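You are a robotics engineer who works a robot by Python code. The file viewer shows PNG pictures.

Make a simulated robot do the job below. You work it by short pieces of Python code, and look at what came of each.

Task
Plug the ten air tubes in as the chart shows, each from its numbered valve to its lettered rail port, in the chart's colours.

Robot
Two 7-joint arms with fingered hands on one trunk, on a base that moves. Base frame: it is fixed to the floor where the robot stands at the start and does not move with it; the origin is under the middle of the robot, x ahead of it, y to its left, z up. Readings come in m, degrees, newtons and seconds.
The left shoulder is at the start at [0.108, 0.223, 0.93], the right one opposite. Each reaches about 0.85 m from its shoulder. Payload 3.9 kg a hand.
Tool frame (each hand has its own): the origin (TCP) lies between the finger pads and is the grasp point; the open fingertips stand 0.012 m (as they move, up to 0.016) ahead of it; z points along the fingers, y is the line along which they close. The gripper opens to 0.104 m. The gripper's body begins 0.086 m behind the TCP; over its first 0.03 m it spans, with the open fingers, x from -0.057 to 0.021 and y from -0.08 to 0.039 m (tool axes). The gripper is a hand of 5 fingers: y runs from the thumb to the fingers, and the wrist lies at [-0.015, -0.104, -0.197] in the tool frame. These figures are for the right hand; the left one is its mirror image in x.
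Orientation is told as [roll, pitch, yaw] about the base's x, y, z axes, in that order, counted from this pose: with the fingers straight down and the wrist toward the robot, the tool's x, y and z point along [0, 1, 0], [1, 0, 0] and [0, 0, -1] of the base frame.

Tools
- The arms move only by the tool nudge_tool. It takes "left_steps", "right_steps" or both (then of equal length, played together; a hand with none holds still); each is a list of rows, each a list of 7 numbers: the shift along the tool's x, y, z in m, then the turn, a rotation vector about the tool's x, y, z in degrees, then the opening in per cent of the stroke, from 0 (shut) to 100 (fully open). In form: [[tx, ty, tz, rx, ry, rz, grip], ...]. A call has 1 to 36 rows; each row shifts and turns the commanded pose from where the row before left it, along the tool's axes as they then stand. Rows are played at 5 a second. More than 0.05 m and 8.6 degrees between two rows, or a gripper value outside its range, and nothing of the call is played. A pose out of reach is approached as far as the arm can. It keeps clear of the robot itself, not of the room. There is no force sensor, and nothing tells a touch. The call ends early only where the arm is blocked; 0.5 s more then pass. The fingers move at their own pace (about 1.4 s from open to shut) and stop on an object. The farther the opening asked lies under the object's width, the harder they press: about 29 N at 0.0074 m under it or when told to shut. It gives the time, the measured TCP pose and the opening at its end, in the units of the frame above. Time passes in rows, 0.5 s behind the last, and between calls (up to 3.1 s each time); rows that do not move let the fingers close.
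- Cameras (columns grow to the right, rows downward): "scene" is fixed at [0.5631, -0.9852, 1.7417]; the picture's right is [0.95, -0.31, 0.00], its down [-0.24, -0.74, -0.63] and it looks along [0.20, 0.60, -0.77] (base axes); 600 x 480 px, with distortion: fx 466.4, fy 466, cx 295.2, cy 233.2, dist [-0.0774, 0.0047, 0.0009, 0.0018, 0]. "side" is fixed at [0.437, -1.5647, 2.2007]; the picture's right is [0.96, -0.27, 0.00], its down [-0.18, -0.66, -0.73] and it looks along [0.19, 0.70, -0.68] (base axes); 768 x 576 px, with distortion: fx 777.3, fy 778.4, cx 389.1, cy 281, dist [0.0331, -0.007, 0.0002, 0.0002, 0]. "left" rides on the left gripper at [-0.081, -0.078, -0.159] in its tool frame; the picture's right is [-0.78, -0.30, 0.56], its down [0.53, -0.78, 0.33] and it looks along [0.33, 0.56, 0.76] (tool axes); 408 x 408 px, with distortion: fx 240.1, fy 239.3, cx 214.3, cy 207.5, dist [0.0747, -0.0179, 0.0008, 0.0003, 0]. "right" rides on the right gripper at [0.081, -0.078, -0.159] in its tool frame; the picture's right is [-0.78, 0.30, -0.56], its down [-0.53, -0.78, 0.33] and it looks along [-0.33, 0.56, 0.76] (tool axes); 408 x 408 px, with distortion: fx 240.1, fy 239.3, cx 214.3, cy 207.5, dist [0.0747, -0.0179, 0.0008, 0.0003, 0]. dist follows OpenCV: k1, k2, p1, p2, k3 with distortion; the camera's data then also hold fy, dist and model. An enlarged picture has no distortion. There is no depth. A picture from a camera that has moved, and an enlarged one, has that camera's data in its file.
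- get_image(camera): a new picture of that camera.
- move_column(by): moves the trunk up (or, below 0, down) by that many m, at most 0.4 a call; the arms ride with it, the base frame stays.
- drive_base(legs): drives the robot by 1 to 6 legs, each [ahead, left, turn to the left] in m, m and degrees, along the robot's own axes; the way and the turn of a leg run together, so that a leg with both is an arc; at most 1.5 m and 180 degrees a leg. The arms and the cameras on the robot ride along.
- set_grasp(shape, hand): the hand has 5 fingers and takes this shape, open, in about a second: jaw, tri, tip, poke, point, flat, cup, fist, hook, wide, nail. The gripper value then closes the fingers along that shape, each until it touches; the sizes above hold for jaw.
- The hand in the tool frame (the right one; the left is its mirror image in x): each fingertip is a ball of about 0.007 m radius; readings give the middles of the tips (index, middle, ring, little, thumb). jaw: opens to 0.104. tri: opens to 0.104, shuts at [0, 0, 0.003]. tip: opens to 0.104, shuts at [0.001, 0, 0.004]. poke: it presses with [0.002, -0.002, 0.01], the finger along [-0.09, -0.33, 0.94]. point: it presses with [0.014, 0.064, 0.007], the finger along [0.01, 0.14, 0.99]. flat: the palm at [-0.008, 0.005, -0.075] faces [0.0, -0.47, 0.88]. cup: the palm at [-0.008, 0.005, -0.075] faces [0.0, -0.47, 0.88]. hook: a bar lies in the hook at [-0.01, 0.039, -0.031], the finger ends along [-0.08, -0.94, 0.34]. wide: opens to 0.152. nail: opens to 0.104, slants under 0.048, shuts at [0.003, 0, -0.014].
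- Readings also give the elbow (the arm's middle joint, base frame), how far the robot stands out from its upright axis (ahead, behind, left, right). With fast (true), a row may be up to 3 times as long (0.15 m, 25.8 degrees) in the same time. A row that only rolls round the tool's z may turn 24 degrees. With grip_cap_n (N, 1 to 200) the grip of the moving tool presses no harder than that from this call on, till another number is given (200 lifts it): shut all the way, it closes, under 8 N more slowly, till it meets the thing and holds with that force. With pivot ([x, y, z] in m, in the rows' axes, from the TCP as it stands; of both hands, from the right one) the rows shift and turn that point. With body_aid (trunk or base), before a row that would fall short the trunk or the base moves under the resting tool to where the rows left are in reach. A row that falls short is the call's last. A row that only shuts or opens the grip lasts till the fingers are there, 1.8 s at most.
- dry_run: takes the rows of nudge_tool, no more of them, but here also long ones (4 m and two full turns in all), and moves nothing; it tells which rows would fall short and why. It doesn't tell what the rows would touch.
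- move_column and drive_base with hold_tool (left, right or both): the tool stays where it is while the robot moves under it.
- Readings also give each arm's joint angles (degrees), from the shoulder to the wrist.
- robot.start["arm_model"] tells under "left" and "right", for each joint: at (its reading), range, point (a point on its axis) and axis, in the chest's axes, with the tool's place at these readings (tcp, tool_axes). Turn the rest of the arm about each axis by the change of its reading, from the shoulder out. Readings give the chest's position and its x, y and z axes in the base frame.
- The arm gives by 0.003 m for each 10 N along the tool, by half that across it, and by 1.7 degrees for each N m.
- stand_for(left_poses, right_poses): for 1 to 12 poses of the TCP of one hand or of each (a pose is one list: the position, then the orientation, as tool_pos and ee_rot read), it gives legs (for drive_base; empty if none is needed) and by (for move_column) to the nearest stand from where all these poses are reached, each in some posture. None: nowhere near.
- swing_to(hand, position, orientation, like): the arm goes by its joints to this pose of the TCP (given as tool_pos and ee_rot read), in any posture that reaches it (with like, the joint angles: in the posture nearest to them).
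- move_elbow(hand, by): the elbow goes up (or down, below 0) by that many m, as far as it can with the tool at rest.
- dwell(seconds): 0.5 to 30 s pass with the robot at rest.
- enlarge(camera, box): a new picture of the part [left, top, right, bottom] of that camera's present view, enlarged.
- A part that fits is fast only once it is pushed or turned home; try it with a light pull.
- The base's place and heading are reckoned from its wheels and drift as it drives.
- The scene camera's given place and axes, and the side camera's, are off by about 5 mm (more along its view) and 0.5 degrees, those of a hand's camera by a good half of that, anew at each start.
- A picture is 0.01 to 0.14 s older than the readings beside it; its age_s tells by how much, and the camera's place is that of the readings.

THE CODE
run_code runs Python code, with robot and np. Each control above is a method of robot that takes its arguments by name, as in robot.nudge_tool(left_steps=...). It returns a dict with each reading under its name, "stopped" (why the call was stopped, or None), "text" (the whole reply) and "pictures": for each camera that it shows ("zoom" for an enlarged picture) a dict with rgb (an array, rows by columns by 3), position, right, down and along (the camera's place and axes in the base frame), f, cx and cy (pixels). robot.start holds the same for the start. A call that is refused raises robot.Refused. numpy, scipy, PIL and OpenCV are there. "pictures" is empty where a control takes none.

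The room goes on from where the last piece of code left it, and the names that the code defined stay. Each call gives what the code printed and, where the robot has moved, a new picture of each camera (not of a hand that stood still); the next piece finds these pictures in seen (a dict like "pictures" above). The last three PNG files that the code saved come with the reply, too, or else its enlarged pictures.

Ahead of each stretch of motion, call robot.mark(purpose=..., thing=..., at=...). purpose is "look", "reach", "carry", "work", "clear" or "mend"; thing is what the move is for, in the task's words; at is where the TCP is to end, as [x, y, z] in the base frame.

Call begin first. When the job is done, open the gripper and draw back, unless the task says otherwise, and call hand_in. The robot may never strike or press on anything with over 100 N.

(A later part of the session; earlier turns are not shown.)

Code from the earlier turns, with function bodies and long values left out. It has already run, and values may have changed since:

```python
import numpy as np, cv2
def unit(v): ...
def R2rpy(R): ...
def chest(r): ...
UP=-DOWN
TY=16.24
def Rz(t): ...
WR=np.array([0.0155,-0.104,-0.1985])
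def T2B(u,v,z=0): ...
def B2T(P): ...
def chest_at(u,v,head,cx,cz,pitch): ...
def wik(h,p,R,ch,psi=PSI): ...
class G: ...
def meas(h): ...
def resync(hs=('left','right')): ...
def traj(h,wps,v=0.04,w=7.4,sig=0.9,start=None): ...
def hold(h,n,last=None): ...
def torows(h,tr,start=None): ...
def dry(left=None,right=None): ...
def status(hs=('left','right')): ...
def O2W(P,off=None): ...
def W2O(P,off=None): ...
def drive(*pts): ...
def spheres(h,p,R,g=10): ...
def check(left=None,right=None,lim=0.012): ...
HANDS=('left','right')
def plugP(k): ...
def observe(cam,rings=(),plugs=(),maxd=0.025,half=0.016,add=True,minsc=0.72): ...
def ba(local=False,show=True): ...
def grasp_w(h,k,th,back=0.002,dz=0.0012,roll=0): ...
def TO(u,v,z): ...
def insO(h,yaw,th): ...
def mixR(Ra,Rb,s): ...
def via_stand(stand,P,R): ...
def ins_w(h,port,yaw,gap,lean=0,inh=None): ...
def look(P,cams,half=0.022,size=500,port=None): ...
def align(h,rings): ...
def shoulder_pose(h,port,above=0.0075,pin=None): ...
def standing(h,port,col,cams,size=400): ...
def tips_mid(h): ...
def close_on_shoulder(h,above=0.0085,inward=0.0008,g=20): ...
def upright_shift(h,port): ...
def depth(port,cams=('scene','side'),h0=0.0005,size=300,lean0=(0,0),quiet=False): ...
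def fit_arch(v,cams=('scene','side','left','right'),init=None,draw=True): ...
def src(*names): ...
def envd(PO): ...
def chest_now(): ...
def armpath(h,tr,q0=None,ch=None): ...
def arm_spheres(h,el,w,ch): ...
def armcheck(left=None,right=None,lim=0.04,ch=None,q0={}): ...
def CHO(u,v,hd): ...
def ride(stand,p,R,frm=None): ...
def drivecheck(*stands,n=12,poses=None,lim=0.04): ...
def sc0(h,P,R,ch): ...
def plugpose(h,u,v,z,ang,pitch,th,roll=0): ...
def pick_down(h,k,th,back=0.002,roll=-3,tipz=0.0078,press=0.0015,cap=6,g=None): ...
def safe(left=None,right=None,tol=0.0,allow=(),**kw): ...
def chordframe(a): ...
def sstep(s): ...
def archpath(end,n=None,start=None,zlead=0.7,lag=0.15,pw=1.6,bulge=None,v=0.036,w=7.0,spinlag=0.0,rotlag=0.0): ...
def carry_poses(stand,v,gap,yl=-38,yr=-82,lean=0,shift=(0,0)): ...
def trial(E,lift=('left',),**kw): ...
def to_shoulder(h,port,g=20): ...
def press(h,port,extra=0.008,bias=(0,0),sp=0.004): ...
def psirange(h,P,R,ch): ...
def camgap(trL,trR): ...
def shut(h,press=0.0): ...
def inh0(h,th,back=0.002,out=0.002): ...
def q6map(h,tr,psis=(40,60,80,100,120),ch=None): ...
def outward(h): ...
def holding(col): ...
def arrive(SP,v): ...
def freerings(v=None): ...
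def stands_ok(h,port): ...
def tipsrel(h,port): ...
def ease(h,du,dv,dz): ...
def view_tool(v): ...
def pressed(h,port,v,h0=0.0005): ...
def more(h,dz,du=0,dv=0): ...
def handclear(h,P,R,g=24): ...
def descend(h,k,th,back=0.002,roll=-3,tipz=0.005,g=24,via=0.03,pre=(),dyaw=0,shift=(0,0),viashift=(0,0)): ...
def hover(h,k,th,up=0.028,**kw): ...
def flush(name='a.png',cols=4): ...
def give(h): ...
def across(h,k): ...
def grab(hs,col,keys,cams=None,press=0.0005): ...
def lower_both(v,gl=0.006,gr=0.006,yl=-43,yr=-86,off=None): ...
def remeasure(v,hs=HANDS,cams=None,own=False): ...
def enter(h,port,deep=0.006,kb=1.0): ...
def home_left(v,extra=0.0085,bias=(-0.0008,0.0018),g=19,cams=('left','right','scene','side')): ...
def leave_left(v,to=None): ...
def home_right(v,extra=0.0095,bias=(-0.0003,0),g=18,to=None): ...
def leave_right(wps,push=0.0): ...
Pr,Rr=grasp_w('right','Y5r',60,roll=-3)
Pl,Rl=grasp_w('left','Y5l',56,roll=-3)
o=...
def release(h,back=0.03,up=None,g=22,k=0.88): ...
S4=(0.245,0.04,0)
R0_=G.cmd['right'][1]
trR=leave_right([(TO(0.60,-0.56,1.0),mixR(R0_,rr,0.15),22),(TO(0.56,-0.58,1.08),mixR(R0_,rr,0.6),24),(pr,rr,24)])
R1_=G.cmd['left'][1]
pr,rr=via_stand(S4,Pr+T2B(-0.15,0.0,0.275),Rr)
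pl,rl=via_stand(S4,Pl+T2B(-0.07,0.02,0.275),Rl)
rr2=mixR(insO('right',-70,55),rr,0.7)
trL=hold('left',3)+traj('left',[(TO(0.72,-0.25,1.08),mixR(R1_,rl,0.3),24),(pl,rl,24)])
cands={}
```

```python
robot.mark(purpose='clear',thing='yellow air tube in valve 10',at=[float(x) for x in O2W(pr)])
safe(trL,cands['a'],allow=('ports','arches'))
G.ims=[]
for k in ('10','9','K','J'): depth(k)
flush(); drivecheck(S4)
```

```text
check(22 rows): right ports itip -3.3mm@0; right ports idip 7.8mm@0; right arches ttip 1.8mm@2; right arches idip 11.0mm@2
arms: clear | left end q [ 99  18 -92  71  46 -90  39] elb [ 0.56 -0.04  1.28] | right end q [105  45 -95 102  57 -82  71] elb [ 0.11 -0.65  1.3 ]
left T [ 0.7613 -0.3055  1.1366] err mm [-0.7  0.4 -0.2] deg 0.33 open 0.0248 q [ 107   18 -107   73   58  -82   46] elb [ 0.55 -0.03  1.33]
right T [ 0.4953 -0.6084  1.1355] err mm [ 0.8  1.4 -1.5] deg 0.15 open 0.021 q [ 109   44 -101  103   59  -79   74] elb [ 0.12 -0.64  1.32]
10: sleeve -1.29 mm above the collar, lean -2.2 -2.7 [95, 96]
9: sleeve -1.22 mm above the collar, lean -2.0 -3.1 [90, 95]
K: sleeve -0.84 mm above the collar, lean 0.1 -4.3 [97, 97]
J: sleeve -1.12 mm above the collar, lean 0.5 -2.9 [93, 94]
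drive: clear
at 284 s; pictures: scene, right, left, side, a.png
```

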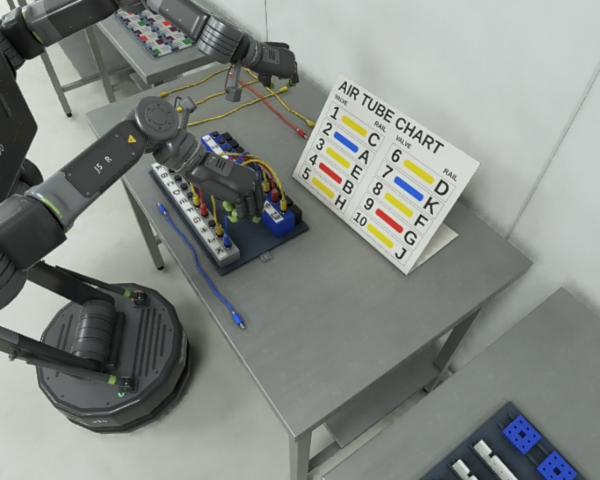

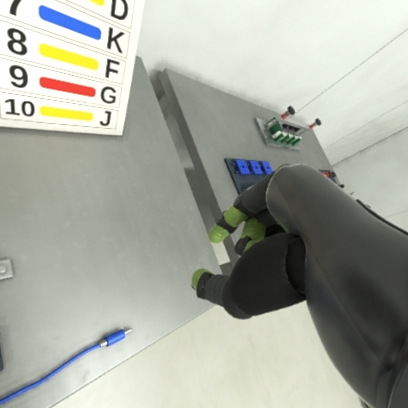

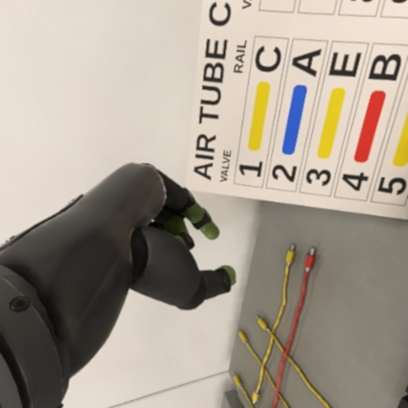

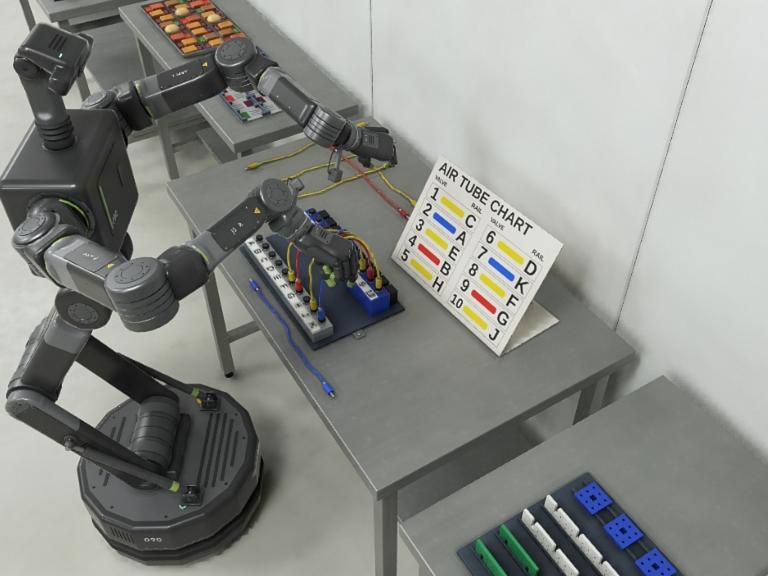

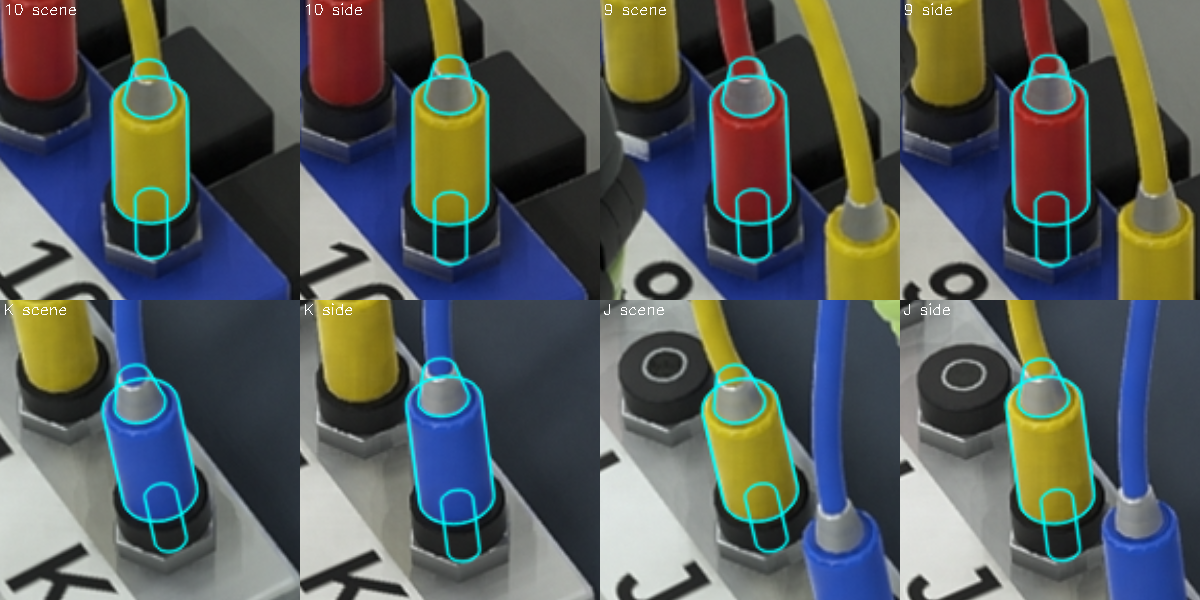

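```python
robot.mark(purpose='reach',thing='yellow air tube',at=[float(x) for x in Pr])
drive(S4); status(); print(G.r['stands out'])
def column(by):
    G.r=r=robot.move_column(by=by); resync(); x,y,a=r['robot x, y, heading']; c,Rc=chest(r); rel=Rz(-np.radians(a))@(c-[x,y,0]); Rr_=Rz(-np.radians(a))@Rc
    G.chp=(rel[0],rel[2],np.degrees(-np.arcsin(Rr_[2,0]))); print('chest',np.round(G.chp,3),r['stopped'],r['stands out']); status()
CH=lambda u,v,head: chest_at(u,v,head,*G.chp)
for h in HANDS:
    p,R=G.cmd[h]; A,r=arm_spheres(h,np.array(G.r[h+'_elbow']),p+R@(WR*[1 if h=='left' else -1,1,1]),chest_now()); s=spheres(h,p,R,24); A=np.vstack([A,s[0]])-UP*0.09; r=np.r_[r,s[1]]
    print(h,{k:int((v-r).min()*1000) for k,v in envd(A).items()})
```

```text
base [ 0.237  0.031 -1.54 ] stopped in leg 1: the robot was blocked (the scanner: something stands in the base's way); the commanded pose is now the measured one
left T [0.8775 0.1859 1.1375] err mm [0. 0. 0.] deg 0.00 open 0.0248 q [ 107   18 -107   73   58  -82   46] elb [0.56 0.33 1.33]
right T [ 0.788  -0.2069  1.135 ] err mm [0. 0. 0.] deg 0.00 open 0.021 q [ 109   44 -101  103   59  -79   74] elb [ 0.47 -0.41  1.32]
[0.682, 0.329, 0.38, 0.507]
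left {'table': 186, 'valves': 252, 'rail': 356, 'ports': 258, 'chart': 349, 'arches': 402}
right {'table': 182, 'valves': 150, 'rail': 261, 'ports': 148, 'chart': 123, 'arches': 109}
at 290 s; pictures: scene, right, left, side
```

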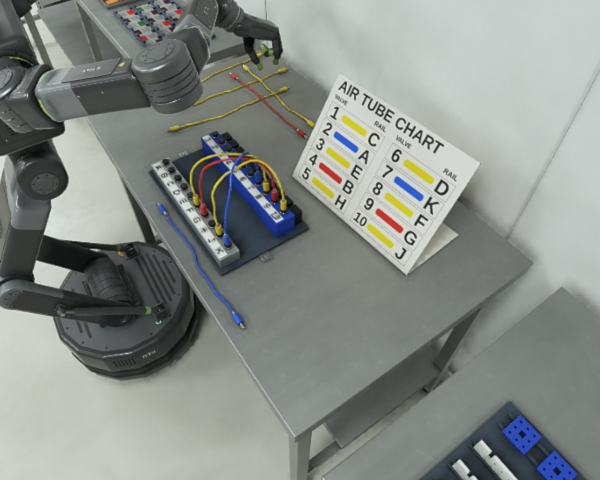

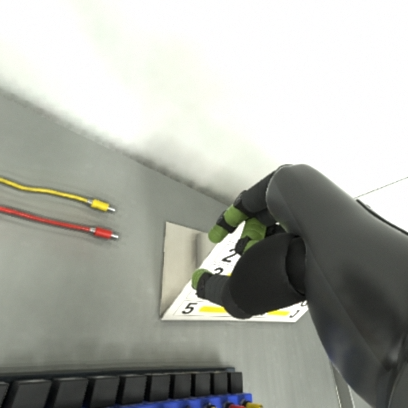

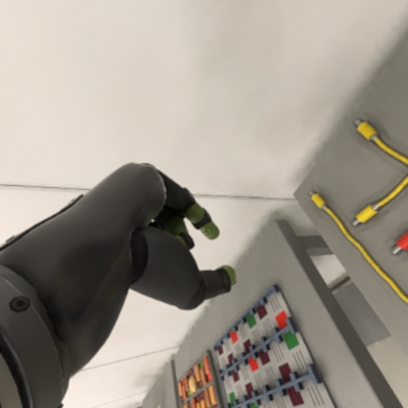

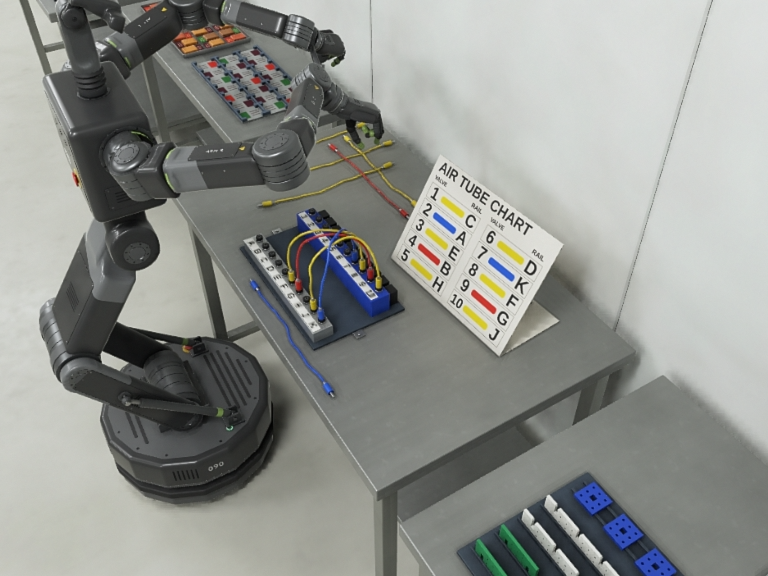

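```python
column(-0.11)
G.ims=[]; G.free|={'Y5l','Y5r','R1l','R1r','Y1f','Y2f','Y3f'}
observe('right',rings=freerings(),plugs=['Y5r','R1r']); observe('left',rings=freerings(),plugs=['Y5l','R1l','Y1f','Y2f']); ba(local=True); flush(cols=6)
for k in ('Y5l','Y5r','R1l','R1r','Y1f','Y2f'): print(k,B2T(plugP(k))[:2].round(4),round(np.degrees(G.PL[k][2])-TY,1))
trR,Pr=descend('right','Y5r',62,g=24,via=0.04,dyaw=3,back=0.001,tipz=0.0045); trL,Pl=descend('left','Y5l',55,via=0.04,dyaw=-3,back=0.001,tipz=0.005)
n=max(len(trL),len(trR)); trL=hold('left',n-len(trL))+trL;  trR=hold('right',n-len(trR))+trR
camgap(trL,trR); check(trL,trR); armcheck(trL,trR); dry(trL,trR)
```

```text
chest [-0.008  1.13   4.582] None [0.681, 0.395, 0.388, 0.504]
left T [0.8769 0.1856 1.0291] err mm [0. 0. 0.] deg 0.00 open 0.0248 q [  88   19  -67   79   27 -103   29] elb [0.59 0.33 1.1 ]
right T [ 0.7865 -0.209   1.0273] err mm [0. 0. 0.] deg 0.00 open 0.021 q [  82   41  -58  108   42 -101   60] elb [ 0.51 -0.41  1.08]
right Y5r(-1.2,-3.6,1.9deg) rim 0.86 R1r(-1.6,-3.8,-0.1deg) rim 0.85
left Y5l(-2.5,-1.0,-0.8deg) rim 0.76 R1l(-2.7,-1.4,0.2deg) rim 0.76 Y1f(-1.9,-2.3,-1.7deg) rim 0.78 Y2f(-1.1,-1.3,-0.1deg) rim 0.79
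off [  0.7 -10.5] -0.67 rms 0.13
 nz right [ 0.1 -0.  -0.1] [0.01 0.01 0.  ]
 nz left [0.1 0.  0.1] [-0.    0.02  0.  ]
Y5l [0.9489 0.1955] 87.5
Y5r [ 0.949  -0.1909] -89.8
R1l [0.8892 0.1779] 95.6
R1r [ 0.8995 -0.2082] -89.3
Y1f [1.0241 0.2448] 3.5
Y2f [1.0427 0.112 ] -3.3
[92, 69, 55, 47, 41, 36, 33, 33, 33, 33, 33]
check(11 rows): both hands cam/cam 33.1mm@10; left table ttip -2.1mm@10; right table ttip -2.9mm@10; left table idip 9.4mm@10; right table idip 9.6mm@10
arms: right arches -50@3; both arms 33@10 | left end q [ 76  13 -71  55  17 -76  31] elb [0.59 0.29 1.03] | right end q [ 81  14 -79  51  30 -68  32] elb [ 0.57 -0.27  1.05]
dry(11 rows): every row is in reach
left fingertips at the last pose, as now bent (base frame): [[0.869, 0.47, 0.855], [0.848, 0.443, 0.9], [0.841, 0.451, 0.916], [0.839, 0.456, 0.928], [0.83, 0.462, 0.853]]
right fingertips at the last pose, as now bent (base frame): [[0.979, 0.105, 0.854], [0.95, 0.112, 0.902], [0.95, 0.101, 0.916], [0.95, 0.093, 0.927], [0.942, 0.092, 0.853]]
at 292 s; pictures: scene, right, left, side, a.png
```

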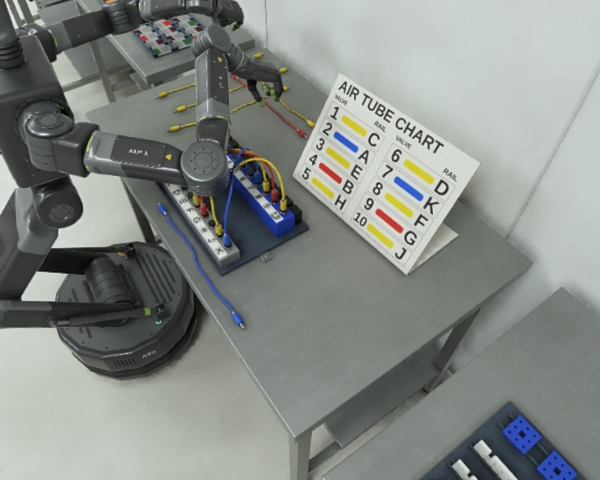

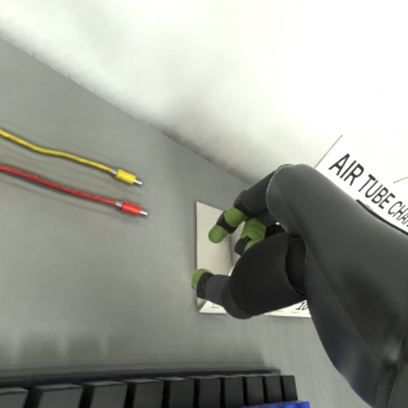

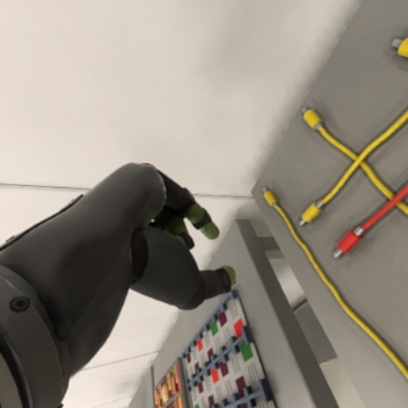

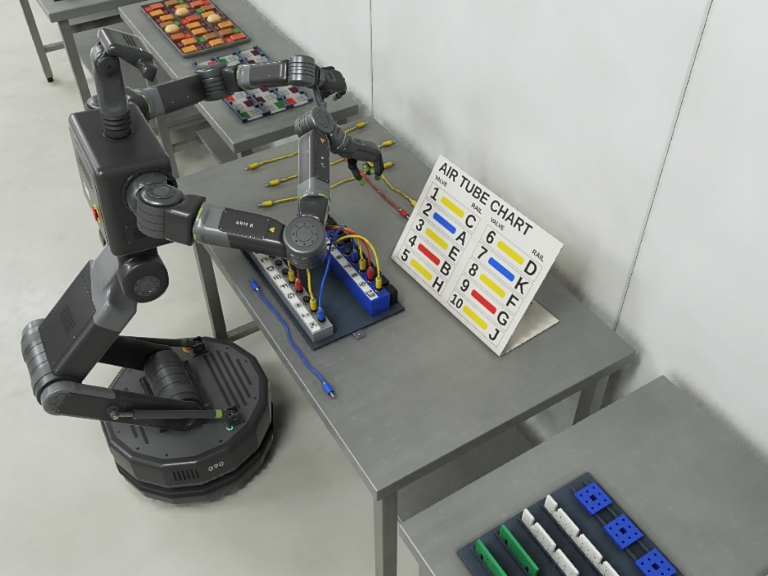

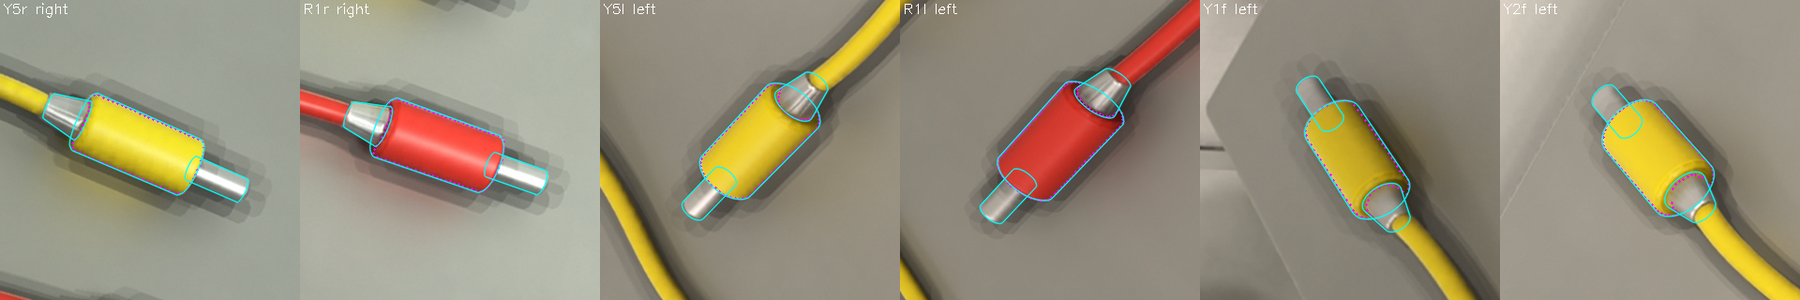

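```python
G.ims=[]; look(T2B(0.55,-0.41,1.0),('scene','side'),half=0.13,size=600)
robot.mark(purpose='mend',thing='right elbow over the plugged tubes',at=[float(x) for x in O2W(G.cmd['right'][0])])
G.r=robot.move_elbow(hand='right',by=0.17); print(G.r['stopped']); resync(['right']); status()
look(T2B(0.55,-0.41,1.0),('scene','side'),half=0.13,size=600); flush(cols=2)
for k in sorted(G.done): depth(k)
flush('b.png',cols=8)
```

```text
None
left T [0.8765 0.186  1.0267] err mm [-0.5  0.3 -2.3] deg 0.19 open 0.0248 q [  87   19  -66   79   26 -102   29] elb [0.59 0.33 1.1 ]
right T [ 0.7883 -0.2063  1.0257] err mm [0. 0. 0.] deg 0.00 open 0.021 q [ 123   44 -113  107   63  -75   80] elb [ 0.48 -0.41  1.24]
10: sleeve -1.30 mm above the collar, lean -2.3 -3.0 [97, 98]
7: sleeve -1.13 mm above the collar, lean -1.3 -2.6 [77, 84]
8: sleeve -0.90 mm above the collar, lean -1.4 -4.5 [92, 93]
9: sleeve -1.23 mm above the collar, lean -2.1 -3.3 [91, 95]
F: sleeve -0.88 mm above the collar, lean -0.3 -5.0 [90, 92]
G: sleeve -0.83 mm above the collar, lean -0.4 -4.4 [90, 93]
J: sleeve -1.16 mm above the collar, lean 0.3 -3.5 [95, 96]
K: sleeve -0.89 mm above the collar, lean -0.1 -4.7 [98, 99]
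at 294 s; pictures: scene, side, a.png, b.png
```

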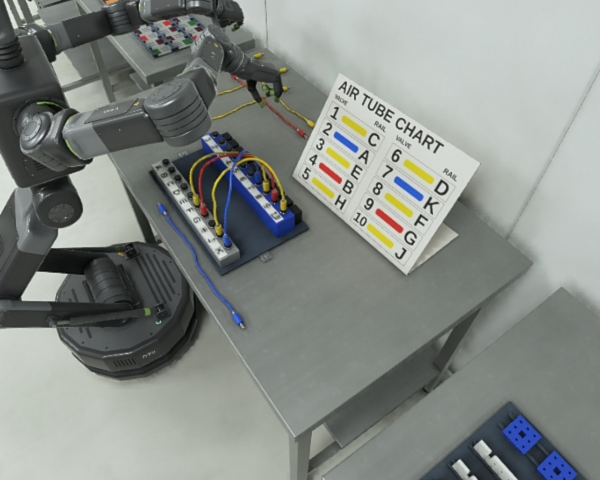

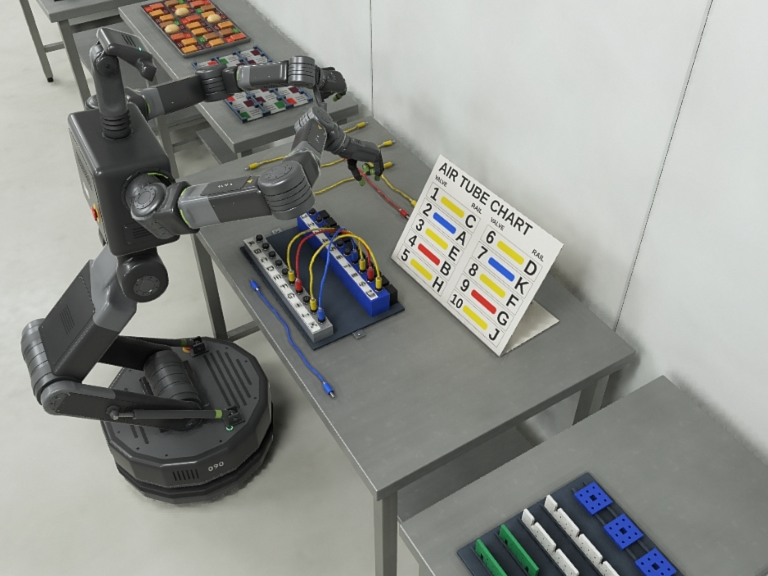

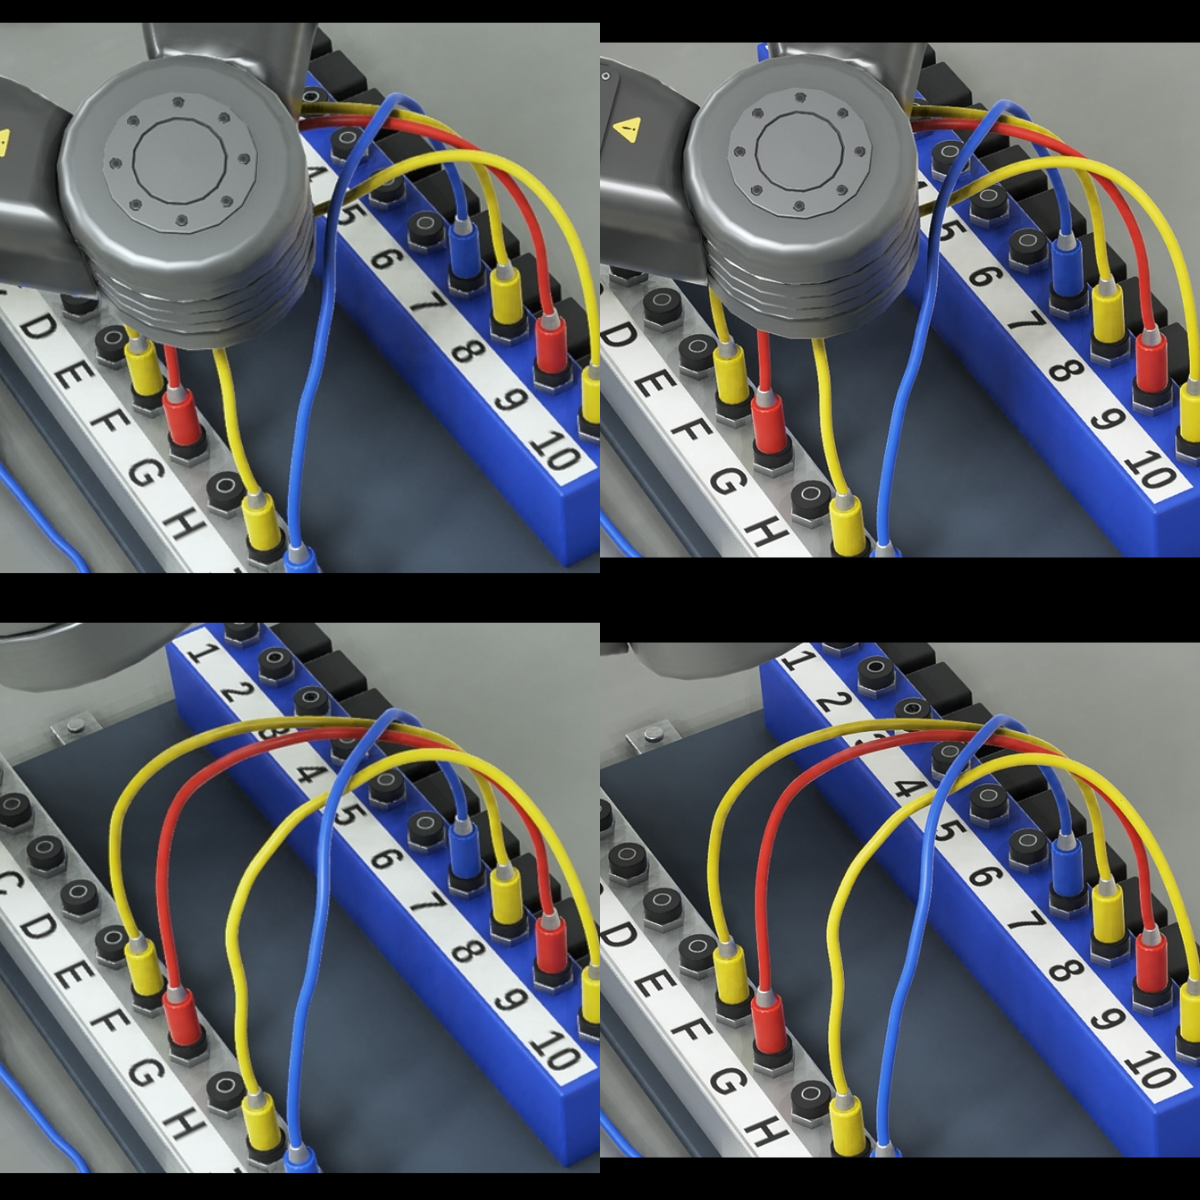

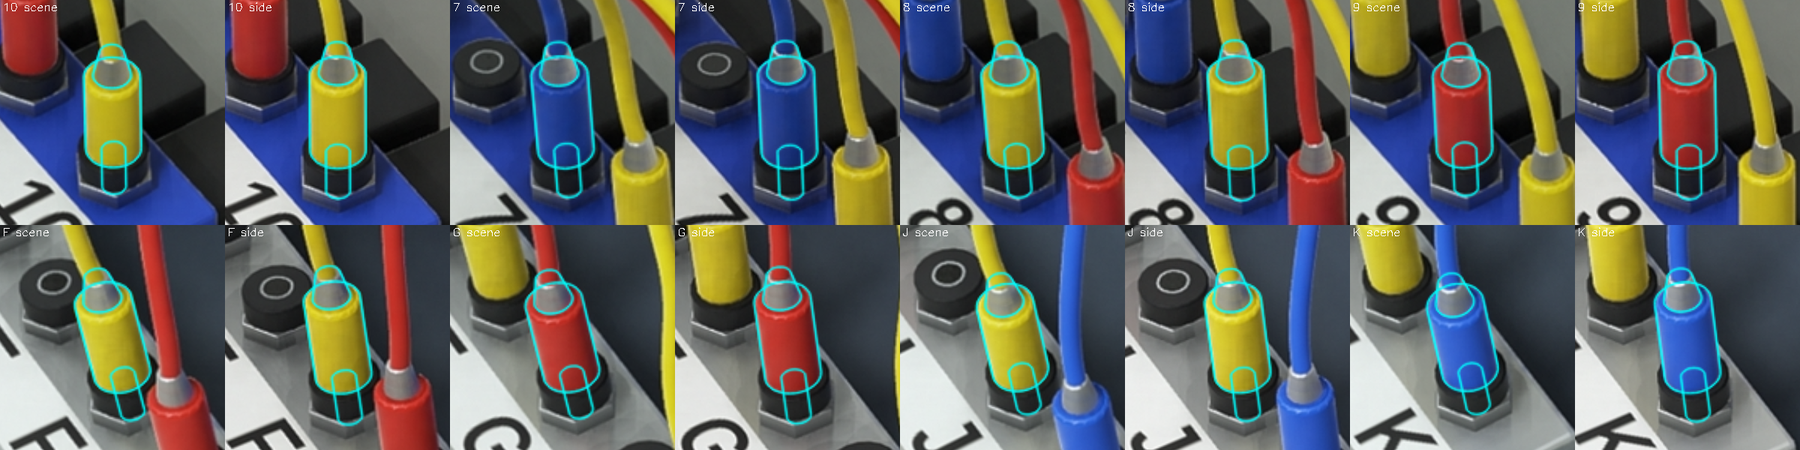

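```python
G.ims=[]
observe('right',rings=freerings(),plugs=['Y5r','R1r']); observe('left',rings=freerings(),plugs=['Y5l','R1l']); ba(local=True,show=False); G.ims=[]
trR,Pr=descend('right','Y5r',62,g=24,via=0.04,dyaw=1,back=0.001,tipz=0.0045,pre=[(TO(0.90,-0.17,0.975),0.7)]); trL,Pl=descend('left','Y5l',55,via=0.04,dyaw=-1,back=0.001,tipz=0.005)
n=max(len(trL),len(trR)); trL=hold('left',n-len(trL))+trL;  trR=hold('right',n-len(trR))+trR
camgap(trL,trR); check(trL,trR); armcheck(trL,trR); dry(trL,trR)
def psiclear(h,tr,psis=(60,80,100,120)):
    ch=chest_now()
    for ps in psis:
        out=[]
        for t in tr:
            o=wik(h,t[0],t[1],ch,np.radians([float(ps)]))
            if o is None: out.append(None); continue
            A,r=arm_spheres(h,o[1][0],o[2],ch); e=envd(A); out.append(int(min((e[k]-r).min() for k in e)*1000))
        print(ps,out)
psiclear('right',trR); print([int(a[4]) for a in armpath('right',trR)])
```

```text
right Y5r(0.3,2.7,-0.3deg) rim 0.87 R1r(0.4,2.7,-0.4deg) rim 0.85
left Y5l(-1.3,-0.3,0.1deg) rim 0.78 R1l(-1.1,-0.3,0.4deg) rim 0.75
[89, 58, 27, 12, 11, 18, 23, 24, 24, 24, 24, 24]
check(12 rows): both hands cam/cam 11.8mm@4; right table ttip -3.1mm@11; left table ttip -0.2mm@11; right table idip 9.4mm@11; left table idip 11.4mm@11
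arms: both arms 12@4 | left end q [ 76  12 -71  54  17 -77  32] elb [0.59 0.28 1.03] | right end q [  96    9 -119   48   60  -56   47] elb [ 0.58 -0.25  1.13]
dry(12 rows): every row is in reach
left fingertips at the last pose, as now bent (base frame): [[0.868, 0.47, 0.857], [0.848, 0.442, 0.902], [0.84, 0.45, 0.918], [0.839, 0.455, 0.93], [0.829, 0.46, 0.855]]
right fingertips at the last pose, as now bent (base frame): [[0.98, 0.104, 0.856], [0.95, 0.111, 0.904], [0.95, 0.1, 0.918], [0.95, 0.093, 0.929], [0.943, 0.092, 0.855]]
60 [-48, -63, -55, -22, 0, 13, 26, 29, 29, 30, 30, 30]
80 [11, -4, -14, -9, 3, 12, 24, 27, 26, 27, 27, 27]
100 [84, 70, 54, 46, 43, 41, 44, 43, 42, 41, 41, 41]
120 [144, 136, 125, 110, 98, 85, 79, 76, 73, 71, 70, 70]
[108, 110, 112, 114, 116, 118, 118, 118, 118, 118, 118, 118]
at 294 s; pictures: scene, side, 2863_zoom.png, 2865_zoom.png, 2866_zoom.png
```

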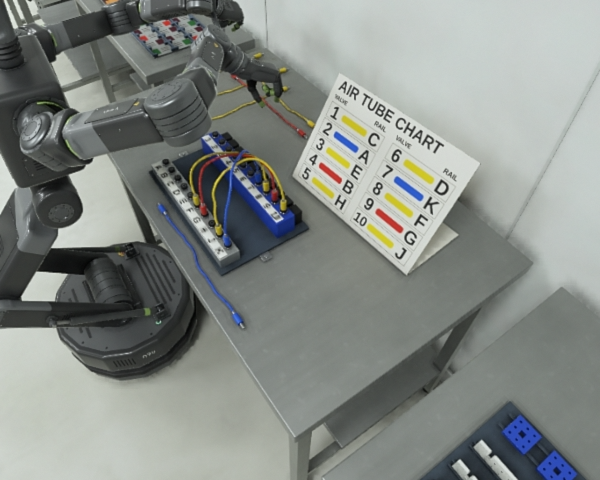

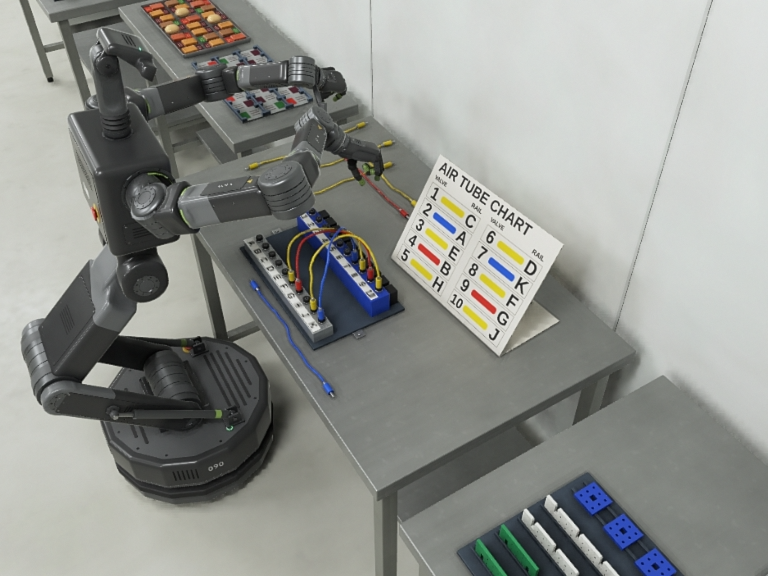

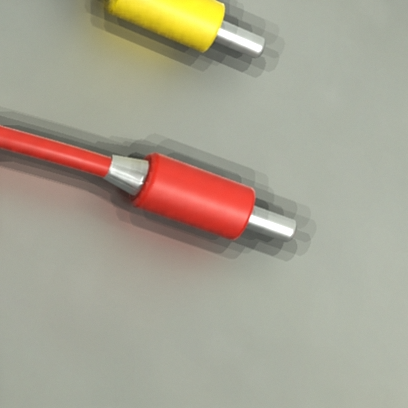

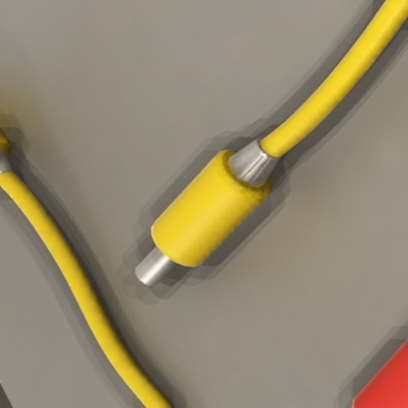

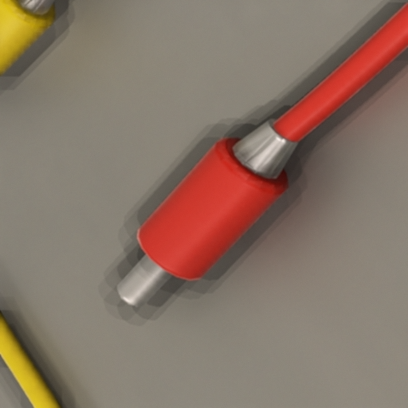

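```python
trR,Pr=descend('right','Y5r',62,g=24,via=0.04,dyaw=2,back=0.001,tipz=0.0045,pre=[(TO(0.895,-0.2,0.975),0.7)]); trL,Pl=descend('left','Y5l',55,via=0.04,dyaw=-2,back=0.001,tipz=0.004)
n=max(len(trL),len(trR)); trL=hold('left',n-len(trL))+trL;  trR=hold('right',n-len(trR))+trR
camgap(trL,trR); psiclear('right',trR,(80,100))
robot.mark(purpose='reach',thing='yellow air tube',at=[float(x) for x in Pr])
safe(trL,trR,grip_cap_n=8)
G.ims=[]; grab(HANDS,'Y',{'right':'Y5r','left':'Y5l'}); flush(cols=3)
```

```text
[88, 63, 49, 43, 38, 32, 29, 28, 28, 28, 28]
80 [10, -5, -16, -17, -5, 14, 24, 23, 24, 24, 24]
100 [83, 67, 50, 38, 32, 37, 41, 40, 39, 38, 38]
check(11 rows): both hands cam/cam 28.2mm@10; left table ttip -1.2mm@10; right table ttip -3.1mm@10; left table idip 10.4mm@10; right table idip 9.4mm@10
arms: both arms 28@10 | left end q [ 76  13 -71  55  17 -77  31] elb [0.59 0.29 1.03] | right end q [  97   10 -119   49   59  -56   47] elb [ 0.58 -0.25  1.13]
left T [0.943  0.2066 0.8614] err mm [-1.  -1.   1.6] deg 0.24 open 0.0272 q [ 76  13 -71  56  17 -77  32] elb [0.58 0.3  1.03]
right T [ 0.9508 -0.1709  0.8616] err mm [-0.4  1.3  3.6] deg 0.39 open 0.024 q [  96   11 -117   51   57  -57   47] elb [ 0.58 -0.25  1.13]
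left give 1.6 across 1.1 tips [np.float64(9.9), np.float64(9.0)]
right give 3.6 across -0.2 tips [np.float64(8.7), np.float64(9.3)]
left T [0.9455 0.2069 0.8612] err mm [ 1.3 -0.   1.9] deg 0.61 open 0.0085 q [ 75  13 -71  56  16 -77  32] elb [0.58 0.3  1.03]
right T [ 0.9512 -0.1713  0.8636] err mm [0.1 1.1 6.1] deg 0.66 open 0.0052 q [  96   11 -117   51   57  -57   48] elb [ 0.58 -0.25  1.13]
left in hand [-0.9  0.1  4.3] theta 54.8 side -2.3 dirT [ 0.039  0.999 -0.004] sd [0.7 1.6 1.  1.4 1.1] shift [[-0.2, 0.5], [-0.0, 0.0], [0.5, 0.4]] [171, 0, 35]
  plug against the tips: outward 2.5, along -0.2, across 0.1 mm
right in hand [-0.9 -4.2  6.8] theta 62.7 side 0.8 dirT [ 0.058 -0.998  0.014] sd [0.5 0.7 0.6 1.  0.8] shift [[0.5, -0.4], [-0.5, -0.4], [0.2, -0.0]] [151, 50, 36]
  plug against the tips: outward 3.1, along 2.0, across -0.8 mm
at 299 s; pictures: scene, right, left, side, a.png
```

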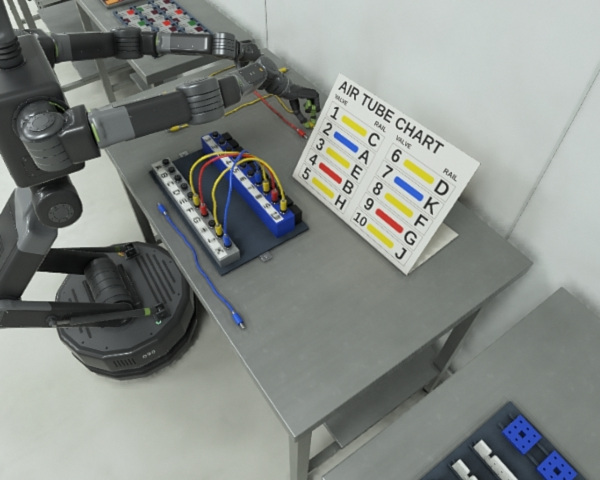

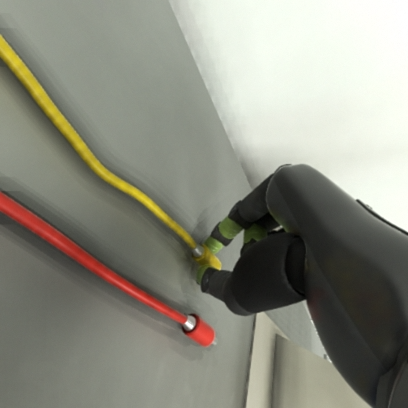

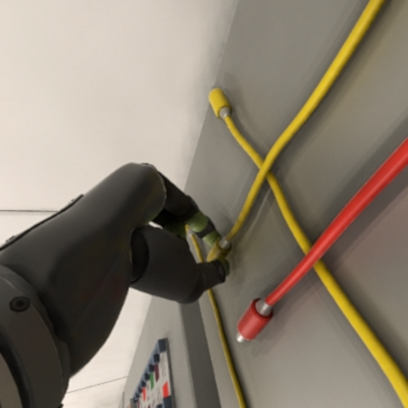

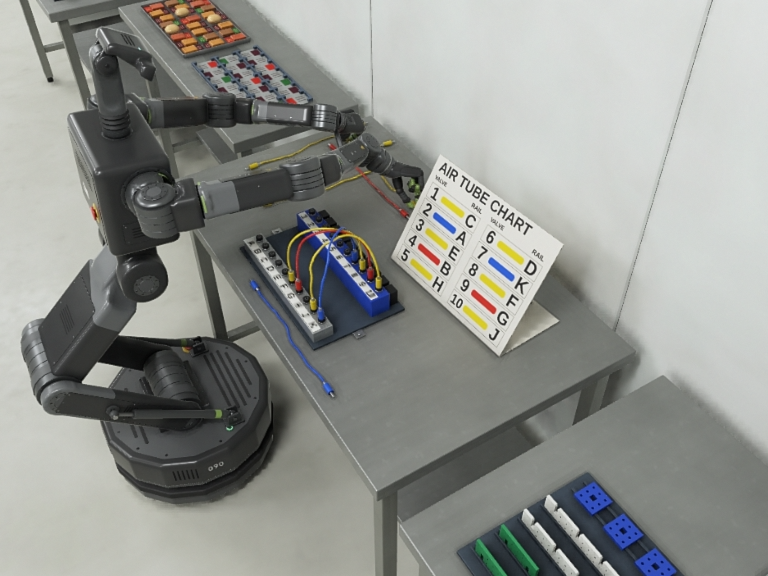

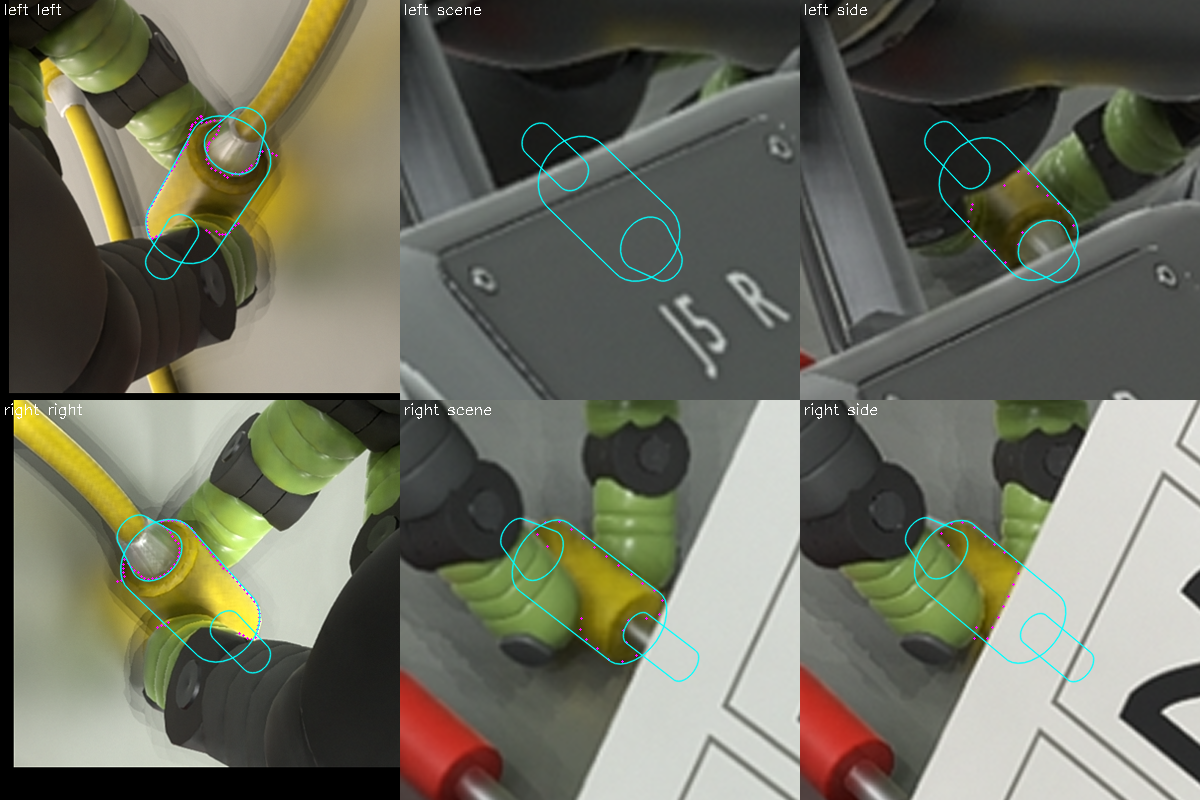

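```python
robot.mark(purpose='carry',thing='yellow air tube',at=[float(x) for x in G.po['6']+UP*0.035])
column(0.11)
G.ims=[]; ok=holding('Y'); flush(cols=3); print(ok)
for st in [(0.11,-0.03,-30),(0.11,0.0,-30),(0.12,0.0,-32)]:
    ch=CH(*st); print(st,[(round(float(a),2),b) for a,b in (psirange('left',*ins_w('left','6',-42,0),ch),psirange('right',*ins_w('right','D',-84,0),ch))])
```

```text
chest [-0.027  1.242  0.504] None [0.758, 0.328, 0.311, 0.324]
left T [0.9445 0.2064 0.9668] err mm [-0.4  0.   0.2] deg 0.03 open 0.0095 q [ 64   4 -46  46  -4 -73  19] elb [0.55 0.25 1.11]
right T [ 0.9518 -0.1725  0.9675] err mm [0.2 0.  0.1] deg 0.01 open 0.0074 q [ 73   7 -66  41  20 -65  26] elb [ 0.55 -0.22  1.15]
left in hand [-1.8 -0.9  4.6] theta 58.8 side -0.5 dirT [0.064 0.996 0.066] sd [0.8 1.9 1.1 1.3 1.1] shift [[-0.0, 0.0], [0.0, 0.0], [0.0, -0.0]] [181, 0, 21]
  plug against the tips: outward 2.1, along -0.5, across 0.3 mm
right in hand [ 0.2 -4.2  6.3] theta 62.8 side 1.5 dirT [ 0.069 -0.998  0.016] sd [0.5 0.7 0.6 1.  0.8] shift [[0.6, -0.4], [-0.4, 0.2], [-0.1, 0.3]] [184, 56, 60]
  plug against the tips: outward 2.7, along 1.0, across -0.3 mm
True
(0.11, -0.03, -30) [(2.04, (-135, 135)), (2.05, (5, 130))]
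(0.11, 0.0, -30) [(2.04, (-140, 140)), (2.0, (0, 125))]
(0.12, 0.0, -32) [(2.04, (-40, 135)), (1.96, (0, 125))]
at 305 s; pictures: scene, right, left, side, a.png
```

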